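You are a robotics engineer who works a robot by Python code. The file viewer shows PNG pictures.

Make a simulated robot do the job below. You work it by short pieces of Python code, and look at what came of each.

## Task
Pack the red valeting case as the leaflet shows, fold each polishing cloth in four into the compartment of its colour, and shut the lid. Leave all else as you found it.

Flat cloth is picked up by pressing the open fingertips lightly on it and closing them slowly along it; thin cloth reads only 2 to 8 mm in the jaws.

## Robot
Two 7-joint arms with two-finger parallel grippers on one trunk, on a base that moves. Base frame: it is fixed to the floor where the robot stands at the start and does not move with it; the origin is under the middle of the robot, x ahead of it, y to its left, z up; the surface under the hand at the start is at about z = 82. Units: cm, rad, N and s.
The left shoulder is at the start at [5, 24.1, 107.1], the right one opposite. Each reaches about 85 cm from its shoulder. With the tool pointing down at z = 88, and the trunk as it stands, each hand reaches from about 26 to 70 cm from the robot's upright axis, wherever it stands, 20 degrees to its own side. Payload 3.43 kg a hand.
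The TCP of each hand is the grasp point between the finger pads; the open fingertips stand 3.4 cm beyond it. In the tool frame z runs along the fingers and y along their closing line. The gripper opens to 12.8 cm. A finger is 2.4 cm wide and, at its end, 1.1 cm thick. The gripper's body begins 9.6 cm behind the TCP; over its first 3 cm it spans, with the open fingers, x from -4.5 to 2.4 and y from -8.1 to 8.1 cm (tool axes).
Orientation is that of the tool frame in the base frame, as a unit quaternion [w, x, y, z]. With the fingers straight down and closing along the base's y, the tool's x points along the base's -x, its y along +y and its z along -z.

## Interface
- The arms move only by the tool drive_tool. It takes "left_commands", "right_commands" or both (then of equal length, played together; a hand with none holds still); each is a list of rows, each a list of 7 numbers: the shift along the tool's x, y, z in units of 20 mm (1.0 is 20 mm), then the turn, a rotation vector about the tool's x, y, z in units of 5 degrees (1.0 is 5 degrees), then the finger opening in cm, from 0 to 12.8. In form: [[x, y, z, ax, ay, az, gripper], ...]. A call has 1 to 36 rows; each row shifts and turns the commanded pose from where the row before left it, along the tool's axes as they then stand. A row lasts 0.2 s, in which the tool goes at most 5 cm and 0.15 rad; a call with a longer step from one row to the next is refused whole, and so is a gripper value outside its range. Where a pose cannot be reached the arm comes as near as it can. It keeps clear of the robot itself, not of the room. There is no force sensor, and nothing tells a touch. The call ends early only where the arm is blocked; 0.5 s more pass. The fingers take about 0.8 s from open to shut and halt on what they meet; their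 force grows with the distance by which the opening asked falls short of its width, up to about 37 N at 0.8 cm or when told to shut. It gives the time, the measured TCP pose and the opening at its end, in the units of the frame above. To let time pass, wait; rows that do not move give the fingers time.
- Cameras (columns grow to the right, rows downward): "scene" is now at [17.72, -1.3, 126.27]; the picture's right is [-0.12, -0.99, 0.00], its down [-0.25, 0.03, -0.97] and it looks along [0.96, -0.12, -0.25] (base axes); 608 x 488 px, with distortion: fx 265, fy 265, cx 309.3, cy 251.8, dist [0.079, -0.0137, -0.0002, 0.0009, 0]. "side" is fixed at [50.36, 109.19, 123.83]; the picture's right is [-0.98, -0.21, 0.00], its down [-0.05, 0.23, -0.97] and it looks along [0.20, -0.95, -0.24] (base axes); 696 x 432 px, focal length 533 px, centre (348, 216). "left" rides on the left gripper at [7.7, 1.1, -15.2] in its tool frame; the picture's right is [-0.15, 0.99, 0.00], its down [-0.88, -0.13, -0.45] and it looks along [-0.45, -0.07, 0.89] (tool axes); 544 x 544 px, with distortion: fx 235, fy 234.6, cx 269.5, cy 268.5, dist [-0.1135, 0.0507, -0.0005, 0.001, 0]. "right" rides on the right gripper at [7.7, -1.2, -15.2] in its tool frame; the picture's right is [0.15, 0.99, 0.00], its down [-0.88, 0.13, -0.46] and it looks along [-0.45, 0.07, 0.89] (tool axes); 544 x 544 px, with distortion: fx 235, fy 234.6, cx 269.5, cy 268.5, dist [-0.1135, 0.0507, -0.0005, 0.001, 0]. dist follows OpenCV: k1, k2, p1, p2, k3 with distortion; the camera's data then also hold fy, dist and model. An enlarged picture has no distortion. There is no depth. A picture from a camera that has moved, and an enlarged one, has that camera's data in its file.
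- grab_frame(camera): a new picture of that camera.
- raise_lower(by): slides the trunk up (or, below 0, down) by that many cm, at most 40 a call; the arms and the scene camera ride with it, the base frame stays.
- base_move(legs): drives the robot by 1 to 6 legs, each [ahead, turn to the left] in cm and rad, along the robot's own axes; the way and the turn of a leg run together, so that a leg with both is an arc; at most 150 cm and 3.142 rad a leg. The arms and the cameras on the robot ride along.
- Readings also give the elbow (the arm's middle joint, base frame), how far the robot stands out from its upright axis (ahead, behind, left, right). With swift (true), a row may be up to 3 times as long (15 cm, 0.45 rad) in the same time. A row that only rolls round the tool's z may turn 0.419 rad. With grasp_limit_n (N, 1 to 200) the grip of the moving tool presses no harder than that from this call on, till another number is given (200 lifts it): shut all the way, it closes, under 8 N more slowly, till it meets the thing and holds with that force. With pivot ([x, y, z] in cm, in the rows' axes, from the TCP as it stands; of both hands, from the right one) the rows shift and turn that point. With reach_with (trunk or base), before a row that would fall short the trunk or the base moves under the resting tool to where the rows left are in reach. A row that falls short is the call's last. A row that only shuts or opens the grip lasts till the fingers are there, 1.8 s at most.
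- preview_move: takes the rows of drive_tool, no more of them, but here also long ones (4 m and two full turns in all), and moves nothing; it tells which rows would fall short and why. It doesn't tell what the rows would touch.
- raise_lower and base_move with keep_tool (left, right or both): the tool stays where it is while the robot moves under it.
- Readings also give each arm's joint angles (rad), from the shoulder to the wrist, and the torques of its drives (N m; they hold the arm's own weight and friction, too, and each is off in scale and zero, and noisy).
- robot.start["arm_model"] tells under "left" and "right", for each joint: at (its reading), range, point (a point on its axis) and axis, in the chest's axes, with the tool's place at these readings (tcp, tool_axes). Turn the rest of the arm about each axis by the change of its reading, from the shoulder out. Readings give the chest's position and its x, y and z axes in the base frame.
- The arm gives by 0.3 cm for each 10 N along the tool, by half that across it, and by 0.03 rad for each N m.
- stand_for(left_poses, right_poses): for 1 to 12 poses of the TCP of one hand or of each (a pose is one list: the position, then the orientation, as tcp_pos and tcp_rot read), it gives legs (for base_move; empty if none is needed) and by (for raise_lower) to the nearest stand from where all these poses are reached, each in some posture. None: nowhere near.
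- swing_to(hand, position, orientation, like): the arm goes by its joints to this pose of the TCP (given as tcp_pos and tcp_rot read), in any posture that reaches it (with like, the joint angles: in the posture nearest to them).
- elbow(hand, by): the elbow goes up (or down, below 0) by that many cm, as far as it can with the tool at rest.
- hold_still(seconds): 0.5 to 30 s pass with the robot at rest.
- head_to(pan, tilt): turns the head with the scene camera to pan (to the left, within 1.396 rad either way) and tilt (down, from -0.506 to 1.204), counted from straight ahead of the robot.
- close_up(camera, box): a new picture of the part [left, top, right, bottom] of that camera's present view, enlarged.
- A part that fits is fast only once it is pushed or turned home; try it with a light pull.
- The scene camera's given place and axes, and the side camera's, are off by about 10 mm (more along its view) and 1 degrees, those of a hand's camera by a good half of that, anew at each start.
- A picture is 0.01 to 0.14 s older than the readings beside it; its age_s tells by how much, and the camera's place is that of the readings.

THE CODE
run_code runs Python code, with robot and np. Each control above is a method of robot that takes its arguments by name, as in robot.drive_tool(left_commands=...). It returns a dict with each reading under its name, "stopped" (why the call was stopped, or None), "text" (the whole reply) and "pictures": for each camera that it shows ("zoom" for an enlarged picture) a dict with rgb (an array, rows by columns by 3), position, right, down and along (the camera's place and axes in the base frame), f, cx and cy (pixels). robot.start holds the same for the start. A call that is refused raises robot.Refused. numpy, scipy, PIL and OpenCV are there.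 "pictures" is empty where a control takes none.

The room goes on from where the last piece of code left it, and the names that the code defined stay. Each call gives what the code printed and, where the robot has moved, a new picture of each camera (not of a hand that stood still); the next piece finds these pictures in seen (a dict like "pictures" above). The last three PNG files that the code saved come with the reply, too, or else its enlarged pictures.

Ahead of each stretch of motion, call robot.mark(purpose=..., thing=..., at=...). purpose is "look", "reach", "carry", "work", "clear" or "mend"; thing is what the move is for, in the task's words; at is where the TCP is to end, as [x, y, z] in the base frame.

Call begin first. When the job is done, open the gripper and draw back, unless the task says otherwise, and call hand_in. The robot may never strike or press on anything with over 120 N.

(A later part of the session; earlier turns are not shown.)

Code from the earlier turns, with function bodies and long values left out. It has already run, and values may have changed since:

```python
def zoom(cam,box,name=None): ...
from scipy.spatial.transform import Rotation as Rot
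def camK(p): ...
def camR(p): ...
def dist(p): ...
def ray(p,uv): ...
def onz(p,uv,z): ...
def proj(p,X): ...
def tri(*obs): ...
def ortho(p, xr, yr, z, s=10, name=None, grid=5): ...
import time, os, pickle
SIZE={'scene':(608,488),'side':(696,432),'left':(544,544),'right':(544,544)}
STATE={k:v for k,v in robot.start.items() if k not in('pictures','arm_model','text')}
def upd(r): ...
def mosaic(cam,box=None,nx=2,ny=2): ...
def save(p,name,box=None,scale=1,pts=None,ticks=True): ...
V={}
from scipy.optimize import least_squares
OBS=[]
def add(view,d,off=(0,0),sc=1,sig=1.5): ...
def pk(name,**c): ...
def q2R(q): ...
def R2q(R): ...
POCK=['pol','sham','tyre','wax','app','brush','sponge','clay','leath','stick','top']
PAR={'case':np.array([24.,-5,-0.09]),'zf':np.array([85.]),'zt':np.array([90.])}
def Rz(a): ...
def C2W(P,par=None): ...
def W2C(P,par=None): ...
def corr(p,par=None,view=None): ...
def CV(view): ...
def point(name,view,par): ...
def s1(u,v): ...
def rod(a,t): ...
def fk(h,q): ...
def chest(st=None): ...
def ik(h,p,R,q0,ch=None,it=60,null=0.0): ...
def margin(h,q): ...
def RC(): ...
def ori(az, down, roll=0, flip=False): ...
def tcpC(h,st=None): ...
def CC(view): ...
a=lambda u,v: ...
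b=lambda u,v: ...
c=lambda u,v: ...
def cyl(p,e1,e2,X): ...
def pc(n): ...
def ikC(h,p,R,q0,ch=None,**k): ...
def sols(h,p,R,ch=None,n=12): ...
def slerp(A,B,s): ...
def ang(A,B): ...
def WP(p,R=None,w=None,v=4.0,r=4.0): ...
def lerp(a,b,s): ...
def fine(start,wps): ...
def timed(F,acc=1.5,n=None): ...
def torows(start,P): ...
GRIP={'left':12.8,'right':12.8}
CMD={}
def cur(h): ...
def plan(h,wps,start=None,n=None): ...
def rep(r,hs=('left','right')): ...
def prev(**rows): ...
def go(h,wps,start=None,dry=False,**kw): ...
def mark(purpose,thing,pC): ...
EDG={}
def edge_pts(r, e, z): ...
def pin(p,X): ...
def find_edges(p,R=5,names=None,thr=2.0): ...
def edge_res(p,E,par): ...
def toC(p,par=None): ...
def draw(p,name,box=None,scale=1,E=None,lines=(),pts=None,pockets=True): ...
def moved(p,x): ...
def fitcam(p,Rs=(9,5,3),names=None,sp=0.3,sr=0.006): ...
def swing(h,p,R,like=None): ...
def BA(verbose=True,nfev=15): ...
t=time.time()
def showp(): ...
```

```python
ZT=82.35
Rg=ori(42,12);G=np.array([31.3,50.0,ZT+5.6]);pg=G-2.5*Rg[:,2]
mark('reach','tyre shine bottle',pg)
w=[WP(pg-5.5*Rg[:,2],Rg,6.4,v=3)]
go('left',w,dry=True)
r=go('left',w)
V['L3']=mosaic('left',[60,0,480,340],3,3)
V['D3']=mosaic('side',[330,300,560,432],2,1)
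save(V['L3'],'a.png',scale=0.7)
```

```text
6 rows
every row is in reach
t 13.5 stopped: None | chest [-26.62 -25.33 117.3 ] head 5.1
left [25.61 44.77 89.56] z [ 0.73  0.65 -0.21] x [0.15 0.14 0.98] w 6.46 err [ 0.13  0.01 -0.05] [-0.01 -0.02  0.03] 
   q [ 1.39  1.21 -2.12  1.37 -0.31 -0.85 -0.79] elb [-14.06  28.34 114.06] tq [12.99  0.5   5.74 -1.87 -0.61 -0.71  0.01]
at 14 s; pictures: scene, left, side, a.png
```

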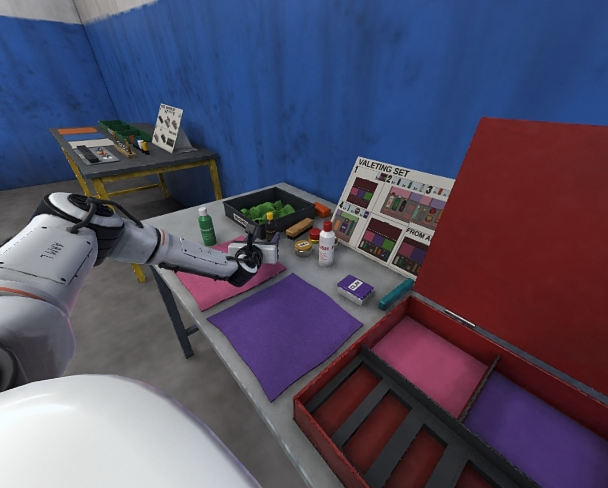

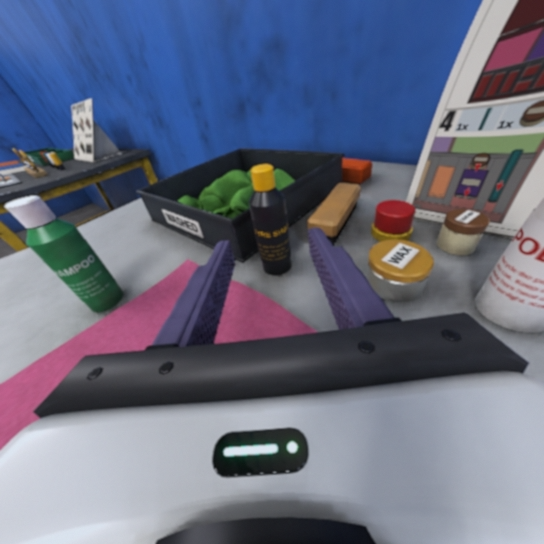

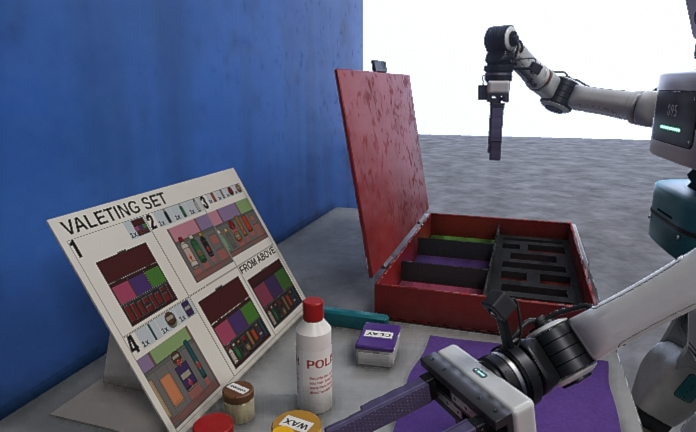

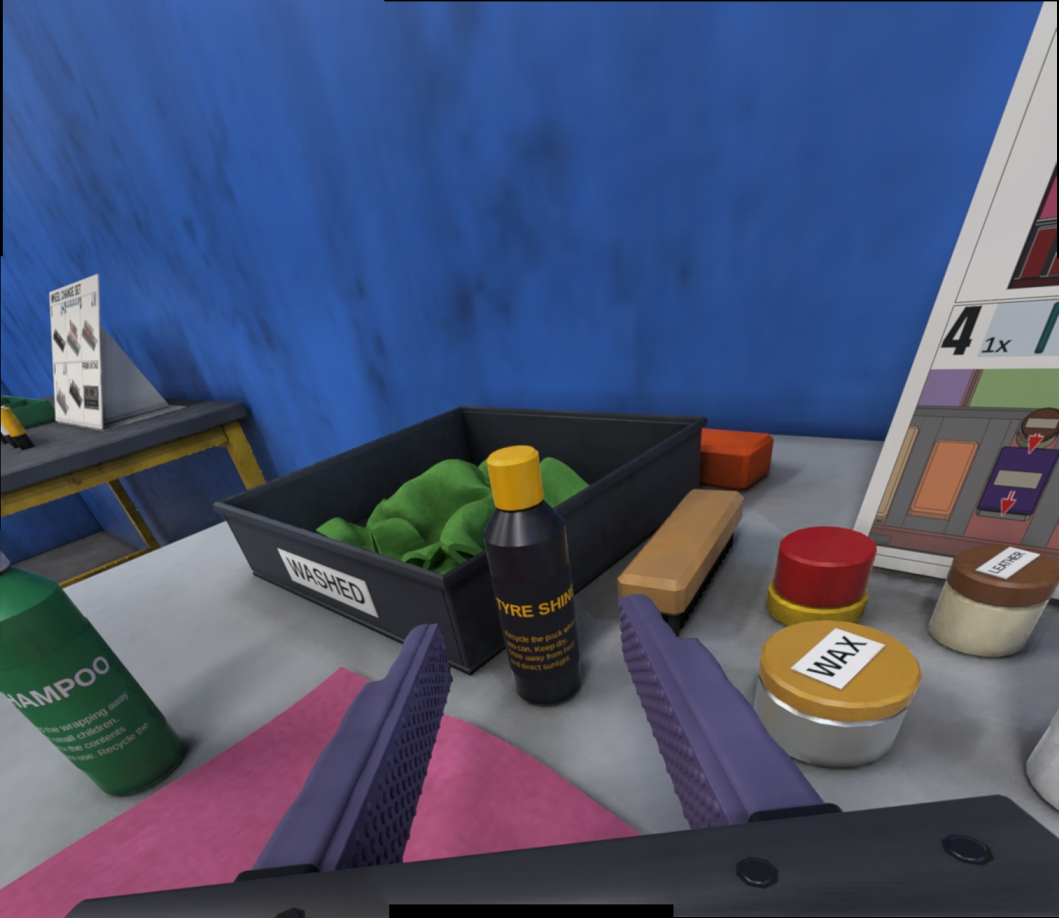

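```python
add('L3',{'cap.tyre':(513,456),'bin.bnr':(468,674),'bin.bnl':(252,573),'wash.tl':(277,547),'wash.tr':(365,582),'wash.br':(378,618),'wash.bl':(293,582),'lab.waxt':(835,628),'lab.waxb':(885,646),'lab.leath':(1007,562),'cap.app':(827,545),'pink.fl':(342,667)},sc=.7,sig=1.2)
sd=BA()
for k in PAR:
    if k[:2]=='x_': print(k,W2C(PAR[k]),end='; ')
def circ(c,r,R=np.eye(3),n=40):
    t=np.linspace(0,2*np.pi,n+1);return np.array(c)+(np.c_[np.cos(t),np.sin(t),0*t]*r)@R.T
ZT=W2C(PAR['x_bin.bnr'])[2];c=W2C(PAR['x_cap.tyre'])
draw(CC('L3'),'a.png',[550,580,1000,1080],2,lines=[circ([c[0],c[1],ZT],1.8),circ([c[0],c[1],ZT+8.6],1.8),circ(c,1.1)],pockets=False)
```

```text
D0 rms 1.35 edge - n [-0.  0. -0.] [ 0.  0. -0.] []
D2 rms 6.6 edge - n [ 0. -0.  0.] [-0. -0.  0.] [('@left:1.15,1,0,3.38', [11.0, 7.0])]
L0 rms 1.77 edge 0.19 n [ 0.01  0.01 -0.03] [ 0.02  0.01 -0.02] []
L1 rms 0.87 edge - n [-0.   -0.01  0.03] [ 0.01 -0.    0.01] []
L2 rms 2.09 edge - n [-0.01  0.04 -0.02] [0.02 0.03 0.02] []
L3 rms 0.86 edge - n [-0.   -0.03  0.02] [-0.03 -0.02 -0.  ] []
R0 rms 1.72 edge 0.49 n [ 0.02 -0.01  0.09] [ 0.08  0.01 -0.01] [('wax.fr', [-4.0, -2.0])]
R1 rms - edge 0.44 n [-0.01  0.01 -0.07] [-0.07  0.02  0.01] []
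S1 rms 1.72 edge 0.29 n [-0.01  0.    0.  ] [0.01 0.01 0.  ] []
S2 rms - edge 0.21 n [ 0.01 -0.   -0.  ] [-0.01 -0.01 -0.01] []
d_scene [ 0.08 -0.07 -0.99] [0.24 0.9  0.28] sd [0.09 0.11 0.07] [0.11 0.1  0.11]
d_side [-0.64  0.43  0.43] [-0.12 -0.45 -0.02] sd [0.09 0.12 0.18] [0.09 0.06 0.1 ]
d_left [-0.17  0.17  0.21] [-0.44  0.16  0.15] sd [0.05 0.06 0.07] [0.09 0.07 0.08]
d_right [ 0.21  0.46 -1.03] [0.71 0.18 0.17] sd [0.07 0.09 0.11] [0.13 0.1  0.09]
case [29.5  23.69] -5.659195912080581 sd [0.12 0.14] 0.07559211600643496 zf [84.18] [0.08] zt [88.77]
x_purple.nr [-1.47  4.86 82.45]; x_purple.nl [-1.61 31.9  82.42]; x_purple.fl [25.66 31.73 82.42]; x_purple.fr [25.7   4.62 82.42]; x_pink.nr [-1.41 34.84 82.44]; x_pink.fr [25.75 34.58 82.44]; x_pink.fl [25.69 61.79 82.43]; x_bot.nl [-0.14  0.11 82.  ]; x_pink.nl [-1.63 61.77 82.43]; x_table.nl [-3.46 98.42 82.01]; x_cap.tyre [31.2  50.2  93.84]; x_cap.sham [14.8  64.49 95.46]; x_bin.bnr [29.58 54.8  82.01]; x_bin.bnl [29.57 81.84 82.01]; x_wash.tl [29.56 73.75 86.02]; x_wash.tr [29.48 62.51 86.12]; x_wash.br [29.58 62.82 83.33]; x_wash.bl [29.95 74.83 82.78]; x_cap.pol [36.97 28.77 96.85]; x_lab.leath [45.24 34.08 86.05]; x_lab.waxt [37.4  38.7  85.65]; x_lab.waxb [37.1  36.74 85.61]; x_cap.app [43.95 41.29 86.11]; x_leaf.tl [ 64.76  41.64 108.26];
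at 14 s; pictures: a.png
```

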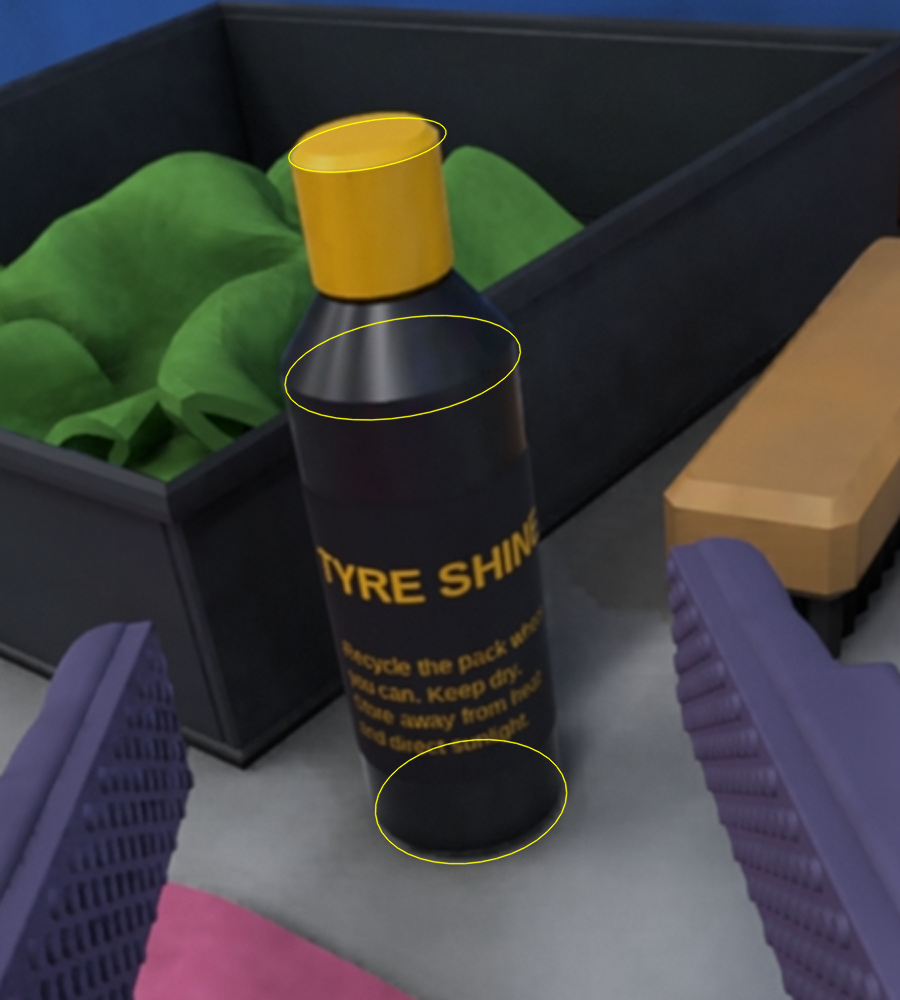

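```python
sd=BA(verbose=False,nfev=40);print(PAR['case'],PAR['zf'],PAR['d_left']);showp()
for k in ('x_cap.tyre','x_cap.sham','x_cap.pol','x_wash.tl','x_wash.bl','x_bin.bnr'): print(k,W2C(PAR[k]))
ZT=82.0;c=W2C(PAR['x_cap.tyre'])
G=np.array([c[0]-.03,c[1]+.03,ZT+5.6]);pg=G-2.5*Rg[:,2]
r=go('left',[WP(pg,Rg,6.0,v=2)])
def grip(h,w,n=1,**kw):
    r=upd(robot.drive_tool(**{h+'_commands':[[0,0,0,0,0,0,float(w)]]*n},**kw));GRIP[h]=w;rep(r,[h]);return r
r=grip('left',2.6,grasp_limit_n=30)
V['L4']=mosaic('left',[160,100,380,340],1,1)
Rp=ori(0,102)
w=[WP(pg+[-1,-1,8],v=2.5,r=3),WP([17,22,103],slerp(Rg,Rp,.55),r=12),WP(np.r_[pc('tyre'),100],Rp,r=3),WP(np.r_[pc('tyre'),93],v=2.5)]
go('left',w,dry=True)
```

```text
[29.5  23.69 -0.1 ] [84.18] [-0.17  0.17  0.21 -0.01  0.    0.  ]
pol [ 1.62 16.75 -6.8  -1.94] size 15.12 4.86 ctr [ 9.18 -4.37]
sham [  2.33  16.04 -13.19  -8.7 ] size 13.71 4.5 ctr [  9.19 -10.95]
tyre [  3.08  15.29 -19.47 -15.59] size 12.21 3.89 ctr [  9.18 -17.53]
wax [  1.9    7.95 -27.83 -21.78] size 6.05 6.05 ctr [  4.92 -24.8 ]
app [ 10.55  15.81 -27.44 -22.16] size 5.25 5.28 ctr [ 13.18 -24.8 ]
brush [  2.58  15.78 -34.35 -30.26] size 13.21 4.09 ctr [  9.18 -32.31]
sponge [  4.07  14.3  -41.63 -36.55] size 10.23 5.08 ctr [  9.18 -39.09]
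clay [  1.97  10.44 -49.87 -43.86] size 8.47 6.0 ctr [  6.2  -46.86]
leath [ 12.24  16.45 -49.02 -44.75] size 4.21 4.27 ctr [ 14.34 -46.88]
stick [  1.86  16.46 -54.68 -52.45] size 14.6 2.23 ctr [  9.16 -53.57]
top [  0.    36.7  -57.54  -0.  ] size 36.7 57.54 ctr [ 18.35 -28.77]
x_cap.tyre [31.2  50.2  93.84]
x_cap.sham [14.8  64.49 95.46]
x_cap.pol [36.97 28.77 96.85]
x_wash.tl [29.56 73.75 86.02]
x_wash.bl [29.96 74.83 82.78]
x_bin.bnr [29.58 54.81 82.01]
t 15.1 stopped: None | chest [-27.03 -26.36 117.32] head 5.7
left [29.15 48.66 87.91] z [ 0.73  0.66 -0.21] x [0.15 0.14 0.98] w 6.11 err [-0.2   0.07 -0.21] [ 0.03 -0.2   0.21] 
   q [ 1.31  1.01 -2.14  0.94 -0.35 -0.64 -0.59] elb [ -9.73  25.02 111.69] tq [15.67  1.9   4.64 -4.27 -0.55 -0.71  0.04]
t 16.6 stopped: None | chest [-27.02 -26.36 117.32] head 5.7
left [29.17 48.65 87.89] z [ 0.73  0.66 -0.21] x [0.15 0.14 0.98] w 3.43 err [-0.18  0.06 -0.23] [ 0.03 -0.2   0.21] 
   q [ 1.31  1.01 -2.14  0.94 -0.35 -0.64 -0.59] elb [ -9.73  25.02 111.69] tq [15.86  2.16  4.35 -4.34 -0.47 -0.73  0.04]
24 rows
every row is in reach
at 17 s; pictures: scene, left, side, 157_zoom.png
```

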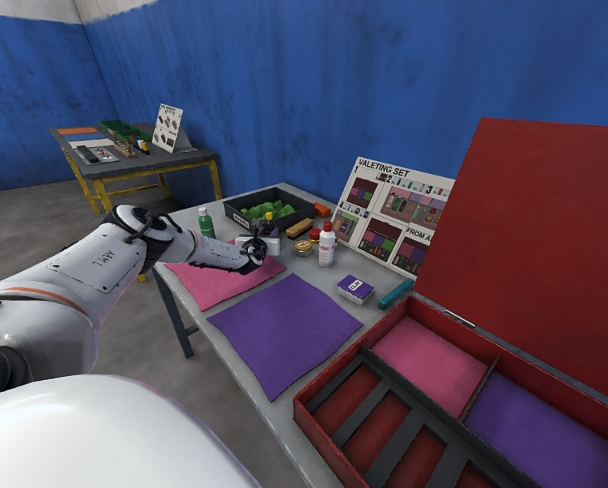

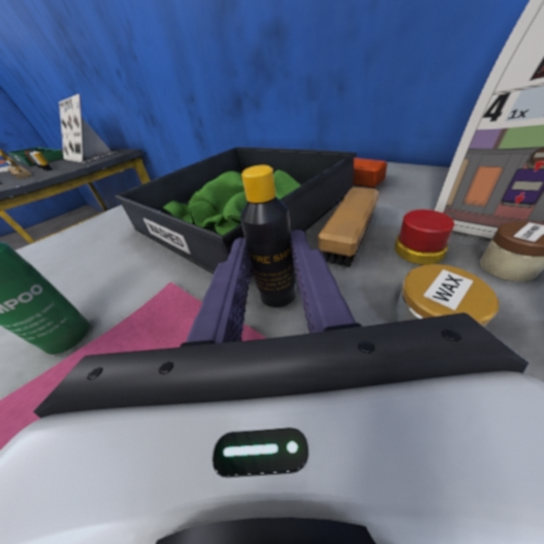

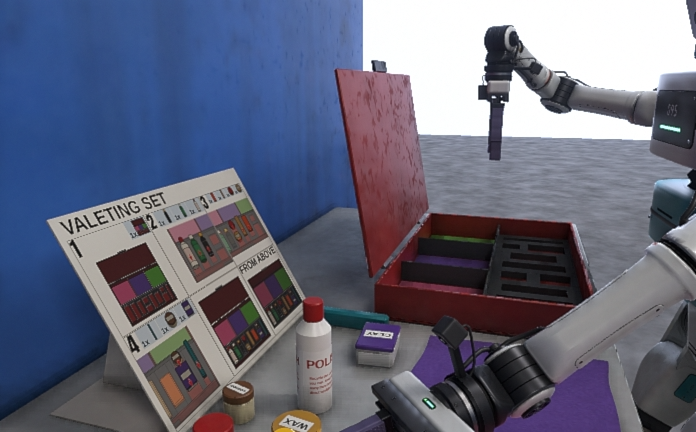

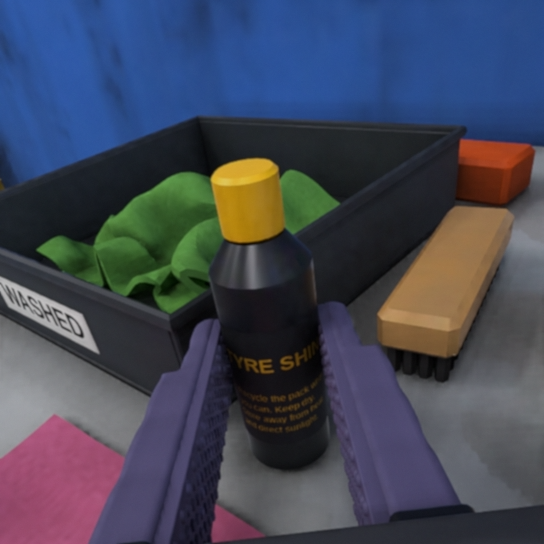

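```python
print(r['pictures'].keys())
MNT={'left':[],'right':[]}
def addmnt(h,p,st):
    Rt=q2R(np.array(st[h+'_tcp_rot'])/np.linalg.norm(st[h+'_tcp_rot']));MNT[h].append((Rt.T@(p['position']-np.array(st[h+'_tcp_pos'])),Rt.T@camR(p).T))
for v,p in V.items():
    if p['cam'] in MNT: addmnt(p['cam'],p,p['state'])
def mnt(h):
    return np.mean([m[0] for m in MNT[h]],0),Rot.from_matrix(np.array([m[1] for m in MNT[h]])).mean().as_matrix()
def tool_from_cam(h,p):
    t,Rm=mnt(h);R=Rot.from_matrix(camR(p).T).as_matrix()@Rm.T;return np.array(p['position'])-R@t,R
for v in ['L0','L1','L2','L3','L4']:
    p,R=tool_from_cam('left',V[v]);st=V[v]['state'];x,Rx,_,_=fk('left',np.array(st['left_joint angles']));cp,cR=chest(st)
    print(v,'cam',W2C(p),'read-cam',np.array(st['left_tcp_pos'])-p,'fk-cam',cR@x+cp-p,np.degrees(Rot.from_matrix(q2R(st['left_tcp_rot'])@R.T).as_rotvec()),np.degrees(Rot.from_matrix(cR@Rx@R.T).as_rotvec()),cp)
print(mnt('left'),pg)
def bottle_lines(base,R,H,rad,capr=None):
    capr=capr or rad*.6;a=R[:,2]
    return [circ(base,rad*.95,R),circ(base+a*.74*H,rad,R),circ(base+a*.85*H,capr,R),circ(base+a*H,capr,R)]
draw(CC('L4'),'a.png',[130,120,430,500],2.4,lines=bottle_lines(np.array([31.17,50.23,82]),np.eye(3),11.85,1.8),pockets=False)
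```

```text
dict_keys([])
L0 cam [  7.38 -11.92 127.42] read-cam [-0.   -0.01 -0.04] fk-cam [-0.03 -0.03  0.08] [-0.11 -0.12 -0.09] [-0.05 -0.    0.01] [  0.04   0.02 107.19]
L1 cam [  6.95  29.25 112.97] read-cam [-0.03 -0.05  0.04] fk-cam [ 0.03 -0.01  0.04] [ 0.03 -0.02  0.04] [ 0.08 -0.02  0.06] [ -0.03   0.03 117.12]
L2 cam [17.41 37.64 99.01] read-cam [-0.07  0.1   0.01] fk-cam [-0.08  0.34 -0.03] [-0.04  0.01 -0.17] [-0.07  0.08 -0.  ] [ -0.     0.12 117.3 ]
L3 cam [24.54 44.26 89.57] read-cam [ 0.02 -0.05 -0.01] fk-cam [0.07 0.09 0.07] [-0.05 -0.05  0.01] [-0.09 -0.05  0.1 ] [  0.01   0.12 117.3 ]
L4 cam [29.1  48.74 87.95] read-cam [ 0.07 -0.09 -0.06] fk-cam [-0.03  0.1   0.03] [ 0.1  -0.14  0.08] [ 0.06 -0.04  0.08] [  0.01   0.12 117.32]
(array([  7.78,   1.13, -15.2 ]), array([[-0.15, -0.88, -0.45],
       [ 0.99, -0.13, -0.07],
       [ 0.  , -0.46,  0.89]])) [29.35 48.59 88.12]
at 17 s; pictures: a.png
```

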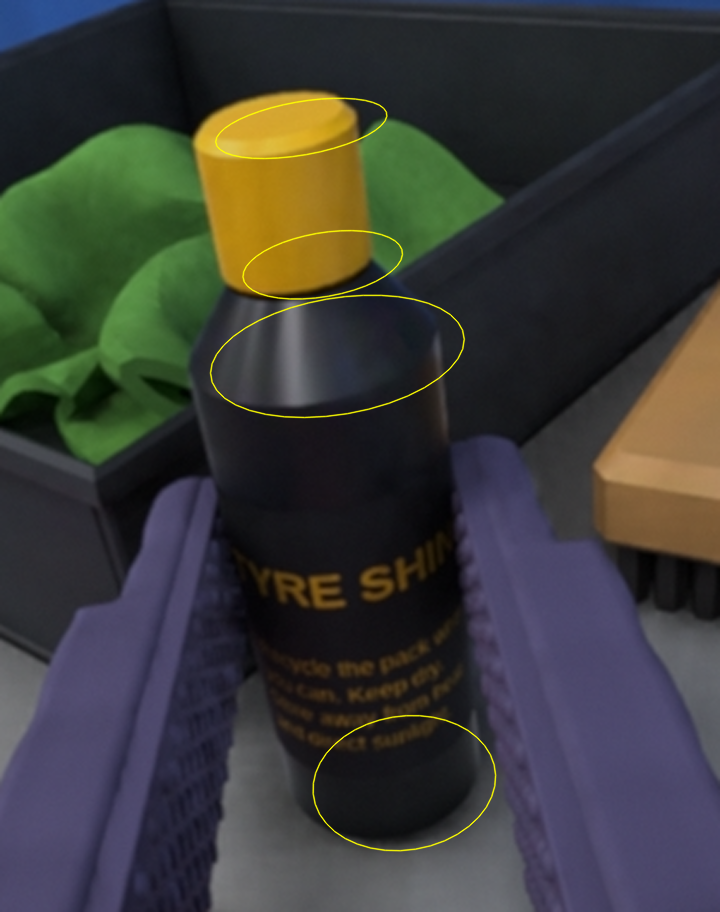

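```python
def tool(h):
    p=robot.grab_frame(camera=h)['pictures'][h];addmnt(h,p,STATE);x,R=tool_from_cam(h,p);return W2C(x),RC().T@R
TRUE={}
def cur(h):
    p,R=tool(h);return (p,R,GRIP[h])
def rep(r,hs=('left','right')):
    print('t',STATE['time_s'],'stopped:',r['stopped'],'| chest',W2C(STATE['chest position']),'head',np.degrees(STATE['robot x, y, heading'][2]-PAR['case'][2]).round(1))
    for h in hs:
        p,R=tool(h);s=''
        if h in CMD: s='err %s %s'%(p-CMD[h][0],np.degrees(Rot.from_matrix(R@CMD[h][1].T).as_rotvec()))
        print(h,p,'z',R[:,2],'x',R[:,0],'w',STATE[h+'_width'],s,'\n   q',np.array(STATE[h+'_joint angles']),'elb',W2C(STATE[h+'_elbow']).round(0),'tq',np.array(STATE[h+'_joint torques']).round(1))
HELD={}
def hold(h,po,Ro,centre=True):
    p,R=tool(h);t=R.T@(np.array(po)-p)
    if centre: t[1]=0
    HELD[h]=(t,R.T@Ro);print('held',t)
def objpose(h):
    p,R=tool(h);t,Ro=HELD[h];return p+R@t,R@Ro
def toolfor(h,po,Ro):
    t,Rh=HELD[h];R=Ro@Rh.T;return np.array(po)-R@t,R
Hb=11.85
hold('left',[31.17,50.23,82+Hb/2],ori(42,0)[:,[2,1,0]]*[1,-1,1])   # x: approach, z: bottle axis
Rlay=np.array([[0,0,-1],[0,1,0],[1,0,0]],float).T
ph,Rp=toolfor('left',np.r_[pc('tyre'),87.6],Rlay);print(ph,Rp)
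mark('carry','tyre shine bottle',ph)
w=[WP(pg+[-1,-1,8],v=2.5,r=3),WP([17,22,103],slerp(Rg,Rp,.55),r=12),WP(ph+[0,0,9],Rp,r=4),WP(ph,v=2.5)]
r=go('left',w)
upd(robot.head_to(pan=0.1,tilt=0.95));
```

```text
held [0.51 0.   2.49]
[  9.2  -17.54  90.14] [[ 0.98  0.   -0.21]
 [ 0.   -1.    0.  ]
 [-0.21 -0.   -0.98]]
t 22.0 stopped: None | chest [-27.02 -26.36 117.29] head 5.7
left [  9.4  -17.92  90.45] z [-0.21  0.   -0.98] x [ 0.98  0.   -0.21] w 3.43 err [ 0.2  -0.39  0.31] [-0.03 -0.03  0.03] 
   q [ 1.76  0.33 -1.91  1.76  1.91 -1.33 -1.92] elb [  5.   9. 122.] tq [18.8  0.2  6.9 -1.1  0.1 -0.   0.1]
at 23 s; pictures: scene, left, side
```

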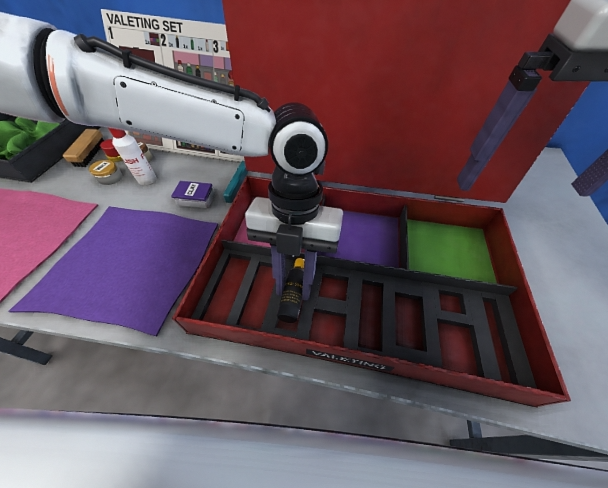

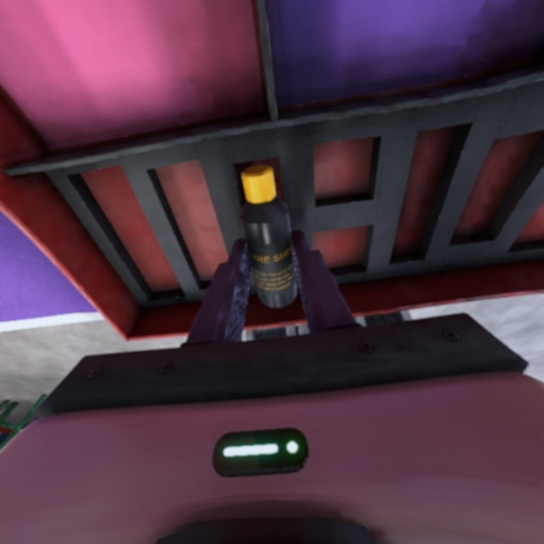

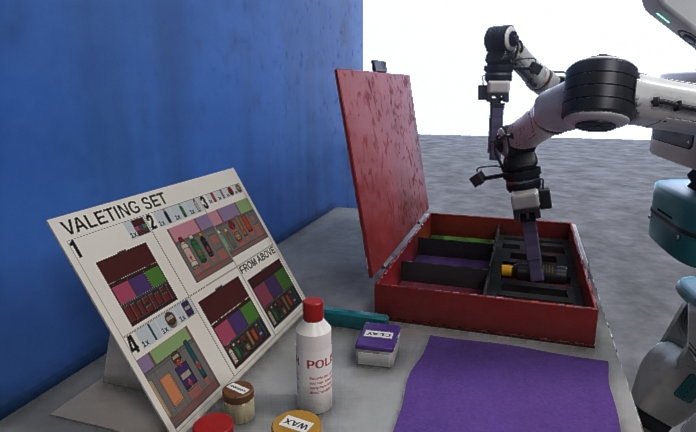

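```python
V['S4']=mosaic('scene',[160,170,590,420],4,2)
V['L5']=mosaic('left',[0,90,544,345],4,2)
V['D5']=mosaic('side',[480,230,590,310],1,1)
for v in ['S4','L5']:
    q,E,x=fitcam(CC(v));EDG[v]=E
sd=BA(nfev=30)
po,Ro=objpose('left');print('obj',po,Ro[:,2],'pocket',pc('tyre'))
def zoombox(p,X,m=40):
    uv=pin(p,np.array(X));return [uv[:,0].min()-m,uv[:,1].min()-m,uv[:,0].max()+m,uv[:,1].max()+m]
def show(p,name,lines,pock=None,size=700,m=50,extra=None):
    X=np.vstack(list(lines)+([edge_pts(PAR['p_'+pock],e,PAR['zf'][0]) for e in(0,1)] if pock else [])+([extra] if extra is not None else []));bx=zoombox(p,X,m)
    bx=[max(0,bx[0]),max(0,bx[1]),min(p['rgb'].shape[1],bx[2]),min(p['rgb'].shape[0],bx[3])];bx=[int(x) for x in bx]
    sc=round(size/max(bx[2]-bx[0],bx[3]-bx[1]),2);draw(p,name,bx,sc,lines=lines);print(name,'off',bx[:2],'sc',sc);return (p,bx[:2],sc)
ln=bottle_lines(po-Ro[:,2]*Hb/2,Ro,Hb,1.8)
show(CC('S4'),'a.png',ln,'tyre');show(CC('L5'),'b.png',ln,'tyre');show(CC('D5'),'c.png',ln,'tyre');
```

```text
fit: n 202 inl 201 med 0.34 shift [0.07 0.37 0.04] [-0.32  0.04 -0.04]
fit: n 121 inl 115 med 0.53 shift [ 0.03  0.16 -0.03] [-0.22 -0.18  0.23]
D0 rms 1.35 edge - n [ 0.  0. -0.] [ 0.  0. -0.] []
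D2 rms 6.56 edge - n [ 0. -0.  0.] [-0. -0.  0.] [('@left:1.15,1,0,3.38', [11.0, 7.0])]
L0 rms 1.96 edge 0.17 n [ 0.01  0.01 -0.02] [-0.03 -0.01 -0.05] []
L1 rms 0.91 edge - n [ 0.   -0.    0.03] [-0.   -0.02 -0.03] []
L2 rms 2.07 edge - n [-0.01  0.02 -0.02] [0.02 0.05 0.03] []
L3 rms 0.91 edge - n [-0.   -0.04  0.01] [-0.04 -0.01 -0.01] []
L5 rms - edge 0.33 n [ 0.02  0.02 -0.02] [-0.07 -0.04  0.11] []
R0 rms 1.86 edge 0.44 n [0.02 0.   0.09] [ 0.08  0.01 -0.02] [('wax.fr', [-5.0, -3.0])]
R1 rms - edge 0.39 n [-0.01  0.   -0.07] [-0.06  0.01  0.01] []
S1 rms 1.75 edge 0.2 n [ 0.   -0.03  0.  ] [0.02 0.02 0.  ] []
S2 rms - edge 0.18 n [ 0.01 -0.01 -0.01] [-0.01 -0.   -0.02] []
S4 rms - edge 0.28 n [0.01 0.04 0.  ] [-0.02 -0.01  0.02] []
d_scene [-0.06 -0.05 -1.05] [0.27 1.   0.2 ] sd [0.08 0.09 0.06] [0.09 0.08 0.08]
d_side [-0.66  0.43  0.42] [-0.1  -0.42 -0.02] sd [0.09 0.12 0.18] [0.08 0.06 0.1 ]
d_left [-0.23  0.17  0.2 ] [-0.39  0.24  0.15] sd [0.04 0.05 0.05] [0.08 0.06 0.07]
d_right [ 0.19  0.44 -1.03] [0.74 0.21 0.2 ] sd [0.07 0.08 0.1 ] [0.13 0.1  0.09]
case [29.47 23.68] -5.674597296473975 sd [0.12 0.14] 0.0686871096626277 zf [84.21] [0.06] zt [88.78]
obj [  9.45 -17.88  87.92] [1. 0. 0.] pocket [  9.19 -17.54]
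a.png off [474, 290] sc 1.93
b.png off [799, 249] sc 1.09
c.png off [115, 116] sc 1.52
at 23 s; pictures: a.png, b.png, c.png
```

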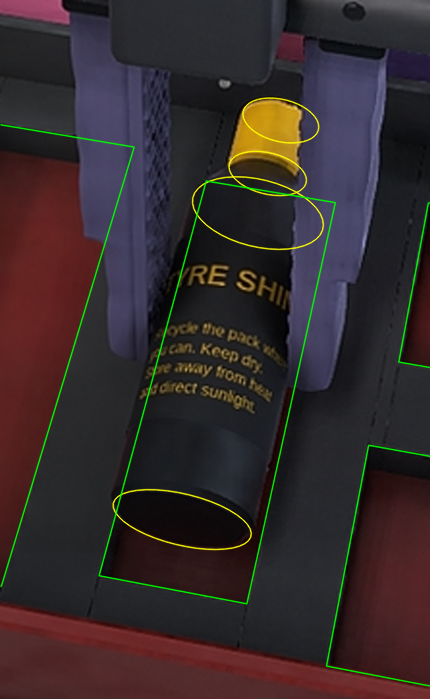

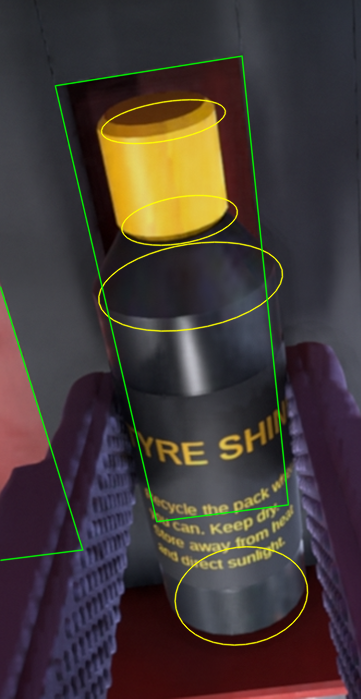

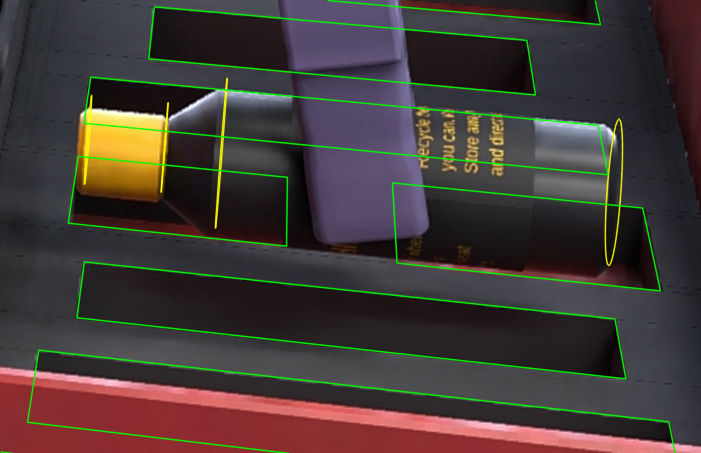

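```python
def adj(h,d,rot=(0,0,0)):
    p,R=tool(h);t,Rh=HELD[h];HELD[h]=(t+R.T@np.array(d),R.T@Rot.from_rotvec(np.radians(rot)).as_matrix()@R@Rh)
def finger_lines(h):
    p,R=tool(h);w=STATE[h+'_width']/2;out=[]
    for s in(-1,1):
        out.append(np.array([[1.2,s*w,0],[1.2,s*w,3.4],[-1.2,s*w,3.4],[-1.2,s*w,0]])@R.T+p)
        out.append(np.array([[1.2,s*w,3.4],[1.2,s*(w+1.1),3.4],[-1.2,s*(w+1.1),3.4],[-1.2,s*w,3.4]])@R.T+p)
    return out
def look(pock,lines,cams=('scene','left','side'),m=2.5,names='abc',size=650,fit=True,extra=None):
    # enlarged views round the pocket, with the model drawn in
    X=np.vstack(list(lines)+([edge_pts(PAR['p_'+pock],e,PAR['zf'][0]) for e in(0,1)] if pock else [])+([extra] if extra is not None else []));out={}
    for cam,nm in zip(cams,names):
        f=robot.grab_frame(camera=cam)['pictures'][cam];f['cam']=cam;q=toC(corr(f));uv=proj(q,X);W,H=SIZE[cam]
        pad=m*f['f']/np.linalg.norm(X.mean(0)-q['position'])
        bx=[max(0,uv[:,0].min()-pad),max(0,uv[:,1].min()-pad),min(W,uv[:,0].max()+pad),min(H,uv[:,1].max()+pad)]
        if bx[2]-bx[0]<5 or bx[3]-bx[1]<5: print(cam,'out of view');continue
        p=CC(mosaic(cam,bx,1,1))
        if fit and pock and cam!='side': p,E,x=fitcam(p,Rs=(8,4),sp=0.1,sr=0.002)
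        out[cam]=show(p,nm+'.png',lines,pock,size=size,extra=extra)
    return out
adj('left',[.12,.08,-.12])
pp,Rp=toolfor('left',np.r_[pc('tyre')+[.05,0],85.3],Rlay);print(pp)
mark('carry','tyre shine bottle',pp)
r=go('left',[WP(pp+[0,0,1.4],Rp,v=1.0,r=.5),WP(pp,v=.7)])
po,Ro=objpose('left');print('obj',po,Ro[:,2],'pocket',pc('tyre'))
LK=look('tyre',bottle_lines(po-Ro[:,2]*Hb/2,Ro,Hb,1.8)+finger_lines('left'))
```

```text
[  9.13 -17.62  87.96]
t 24.5 stopped: None | chest [-26.97 -26.35 117.29] head 5.7
left [  9.18 -17.36  88.01] z [-0.21 -0.   -0.98] x [ 0.98  0.   -0.21] w 3.43 err [0.05 0.26 0.05] [-0.09 -0.04  0.16] 
   q [ 1.72  0.34 -1.94  1.77  1.86 -1.3  -1.91] elb [  4.   9. 121.] tq [18.3 -0.2  6.8 -0.3  0.2  0.   0. ]
obj [  9.29 -17.29  85.36] [1. 0. 0.] pocket [  9.19 -17.54]
fit: n 67 inl 67 med 0.26 shift [ 0.05  0.04 -0.07] [ 0.01 -0.02  0.06]
a.png off [164, 20] sc 1.44
fit: n 39 inl 39 med 0.28 shift [-0.05 -0.1   0.01] [0.02 0.01 0.06]
b.png off [127, 36] sc 1.37
c.png off [42, 52] sc 1.06
at 25 s; pictures: scene, left, side, a.png, b.png, c.png
```

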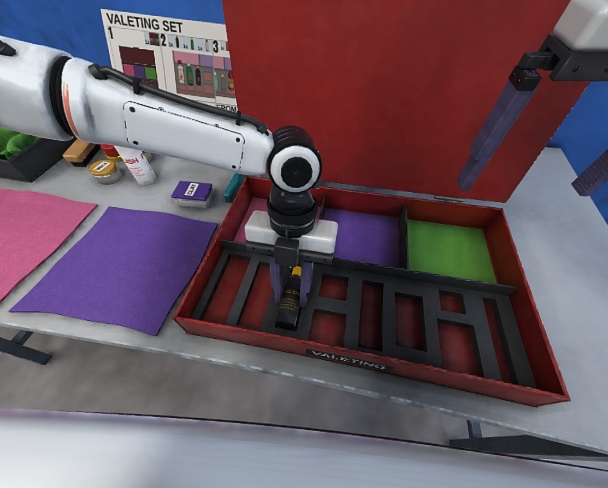

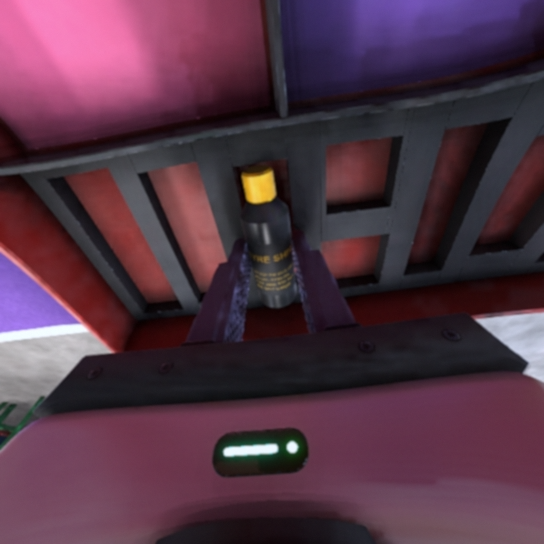

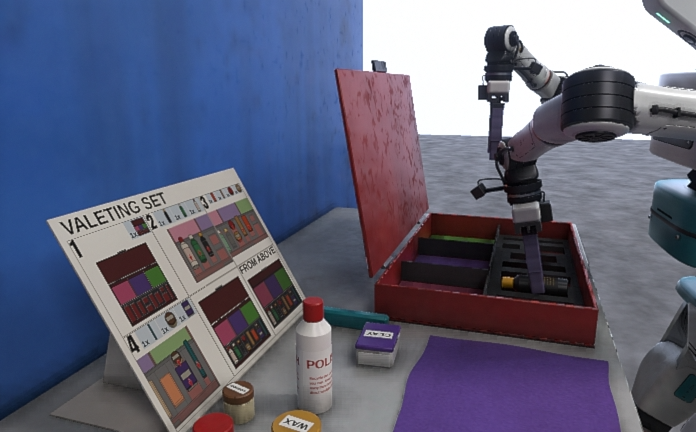

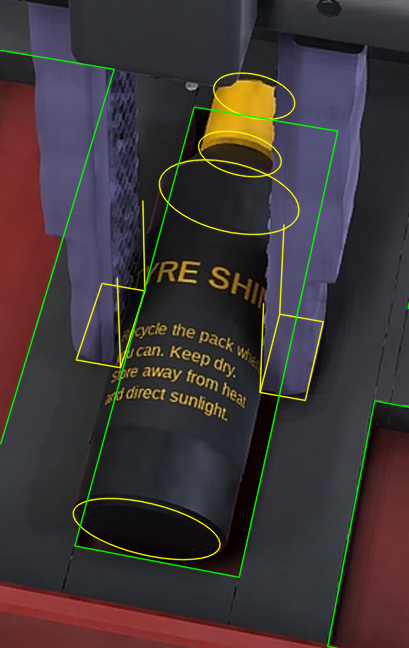

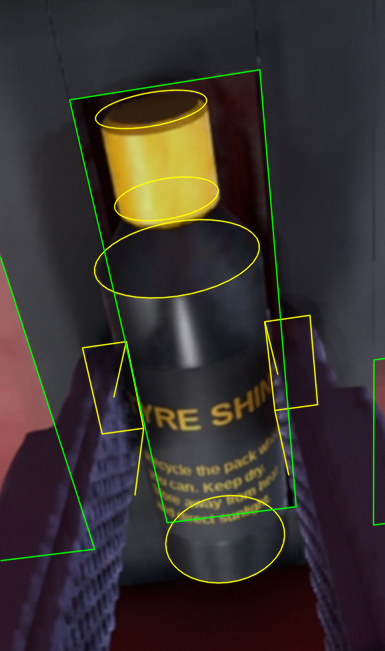

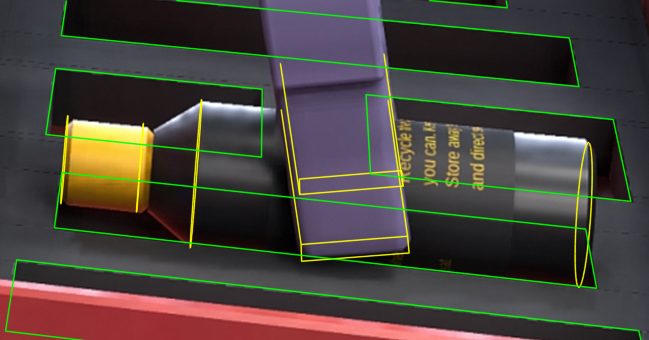

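```python
mark('clear','tyre shine bottle',pp+[1,0,6])
r=grip('left',4.3)
LK=look('tyre',bottle_lines(np.r_[pc('tyre'),84.2]-Ro[:,2]*Hb/2,Rlay,Hb,1.8))
```

```text
t 25.3 stopped: None | chest [-26.98 -26.36 117.29] head 5.7
left [  9.15 -17.4   88.05] z [-0.21 -0.   -0.98] x [ 0.98  0.   -0.21] w 4.27 err [0.02 0.22 0.09] [-0.11 -0.09  0.17] 
   q [ 1.72  0.34 -1.94  1.77  1.86 -1.3  -1.91] elb [  4.   9. 121.] tq [18.1 -0.1  6.6 -1.   0.2 -0.1 -0. ]
fit: n 63 inl 61 med 0.25 shift [ 0.04  0.02 -0.06] [ 0.01 -0.02  0.07]
a.png off [159, 21] sc 1.46
fit: n 43 inl 41 med 0.35 shift [-0.06 -0.11  0.01] [ 0.   -0.    0.04]
b.png off [129, 37] sc 1.37
c.png off [42, 73] sc 1.06
at 25 s; pictures: scene, left, side, a.png, b.png, c.png
```

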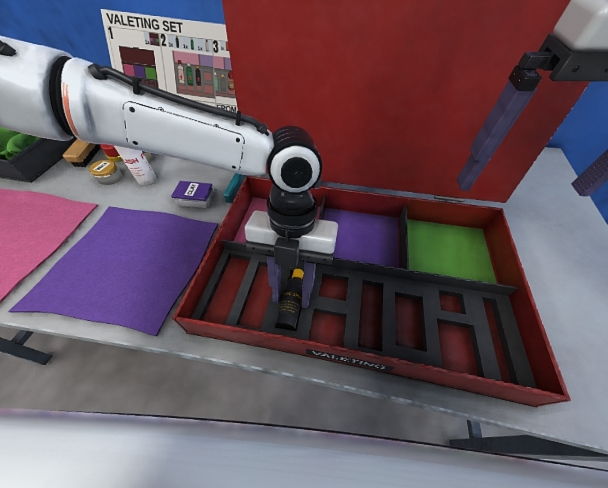

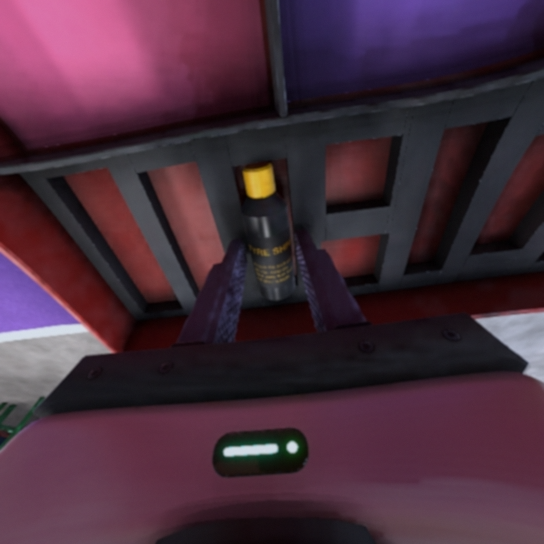

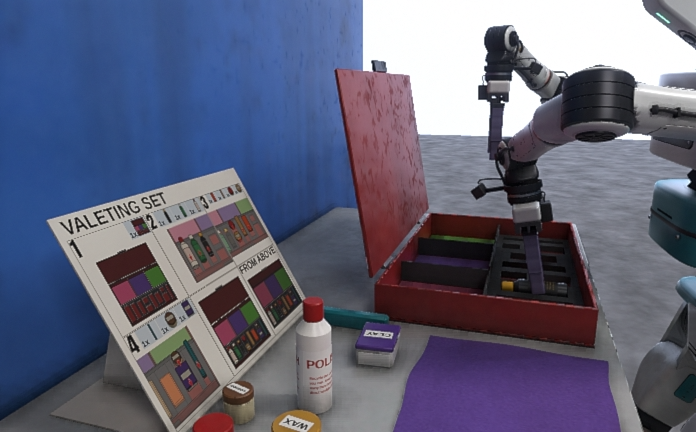

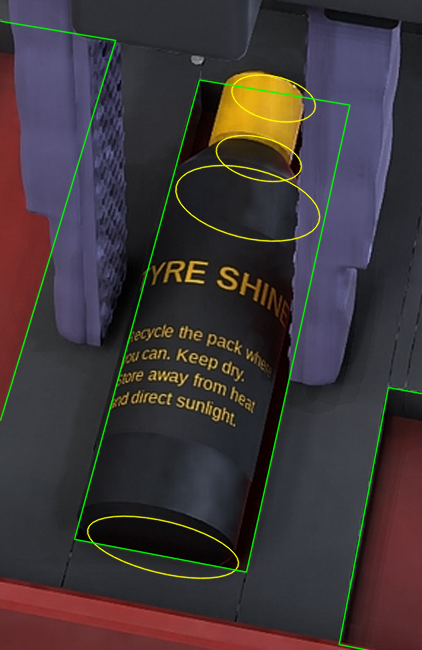

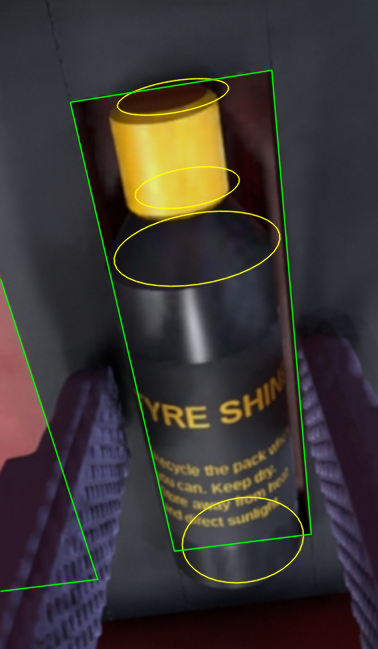

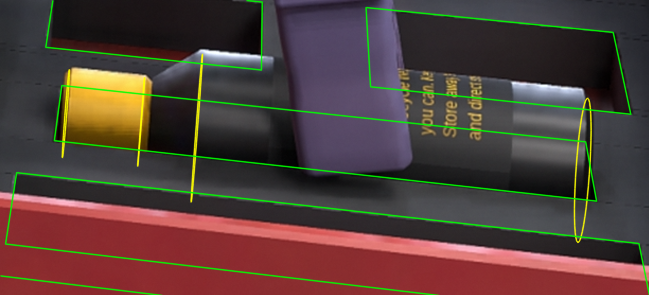

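```python
SRV={}
def blend(a,b,s): return (a[0]+(b[0]-a[0])*s,slerp(a[1],b[1],s))
def startpose(h,alpha):
    m=tool(h)
    if h not in SRV or np.linalg.norm(SRV[h][0]-m[0])>2.5: SRV[h]=m
    s=blend(SRV[h],m,alpha);return (s[0],s[1],GRIP[h])
def after(h,s,end,free=True):
    Rr=SRV[h][1]@s[1].T;SRV[h]=(SRV[h][0]+Rr@(end[0]-s[0]),Rr@end[1]);GRIP[h]=end[2];CMD[h]=end
    if free: SRV[h]=blend(SRV[h],tool(h),.25)
def go(h,wps,dry=False,alpha=0.0,free=True,check=True,**kw):
    s=startpose(h,alpha);rows,P=plan(h,wps,s)
    if dry or check:
        tx=prev(**{h:rows[:36]})
        if dry or 'every row is in reach' not in tx: print(len(rows),'rows:',tx)
        if dry: return
        if 'every row is in reach' not in tx: raise RuntimeError('not in reach')
    for i in range(0,len(rows),36):
        r=upd(robot.drive_tool(**{h+'_commands':rows[i:i+36]},**kw))
        if r['stopped']: print(r['text']);break
    after(h,s,P[-1],free)
    if r['stopped']: SRV.pop(h)
    rep(r,[h]);return r
p,R=tool('left');SRV['left']=(p-[0,0,.1],R)
sham=W2C(PAR['x_cap.sham']);Hb=sham[2]-82;print(sham,Hb)
Rg=ori(58,12);G=np.array([sham[0],sham[1],82+6.3]);pg=G-2.5*Rg[:,2]
mark('reach','shampoo bottle',pg)
w=[WP(p+[1,0,9],v=3,r=4),WP([7,20,102],slerp(R,Rg,.55),6.0,r=14),WP(pg-11*Rg[:,2]+[0,0,2],Rg,7.0,r=4),WP(pg-5.5*Rg[:,2],v=2.5)]
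r=go('left',w)
LK=look(None,bottle_lines(np.array([sham[0],sham[1],82]),np.eye(3),Hb,2.1)+finger_lines('left'),cams=('left',))
```

```text
[14.83 64.61 95.43] 13.42780064661467
t 30.8 stopped: None | chest [-26.98 -26.37 117.34] head 5.7
left [11.05 58.03 90.  ] z [ 0.52  0.83 -0.21] x [0.12 0.17 0.98] w 6.93 err [0.37 0.05 0.04] [ 0.16  0.26 -0.47] 
   q [ 1.33  1.43 -2.1   1.26 -0.31 -0.77 -0.69] elb [-22.  29. 115.] tq [ 9.9  2.9  5.2 -2.7 -0.5 -0.7 -0. ]
a.png off [66, 34] sc 1.35
at 31 s; pictures: scene, left, side, a.png
```

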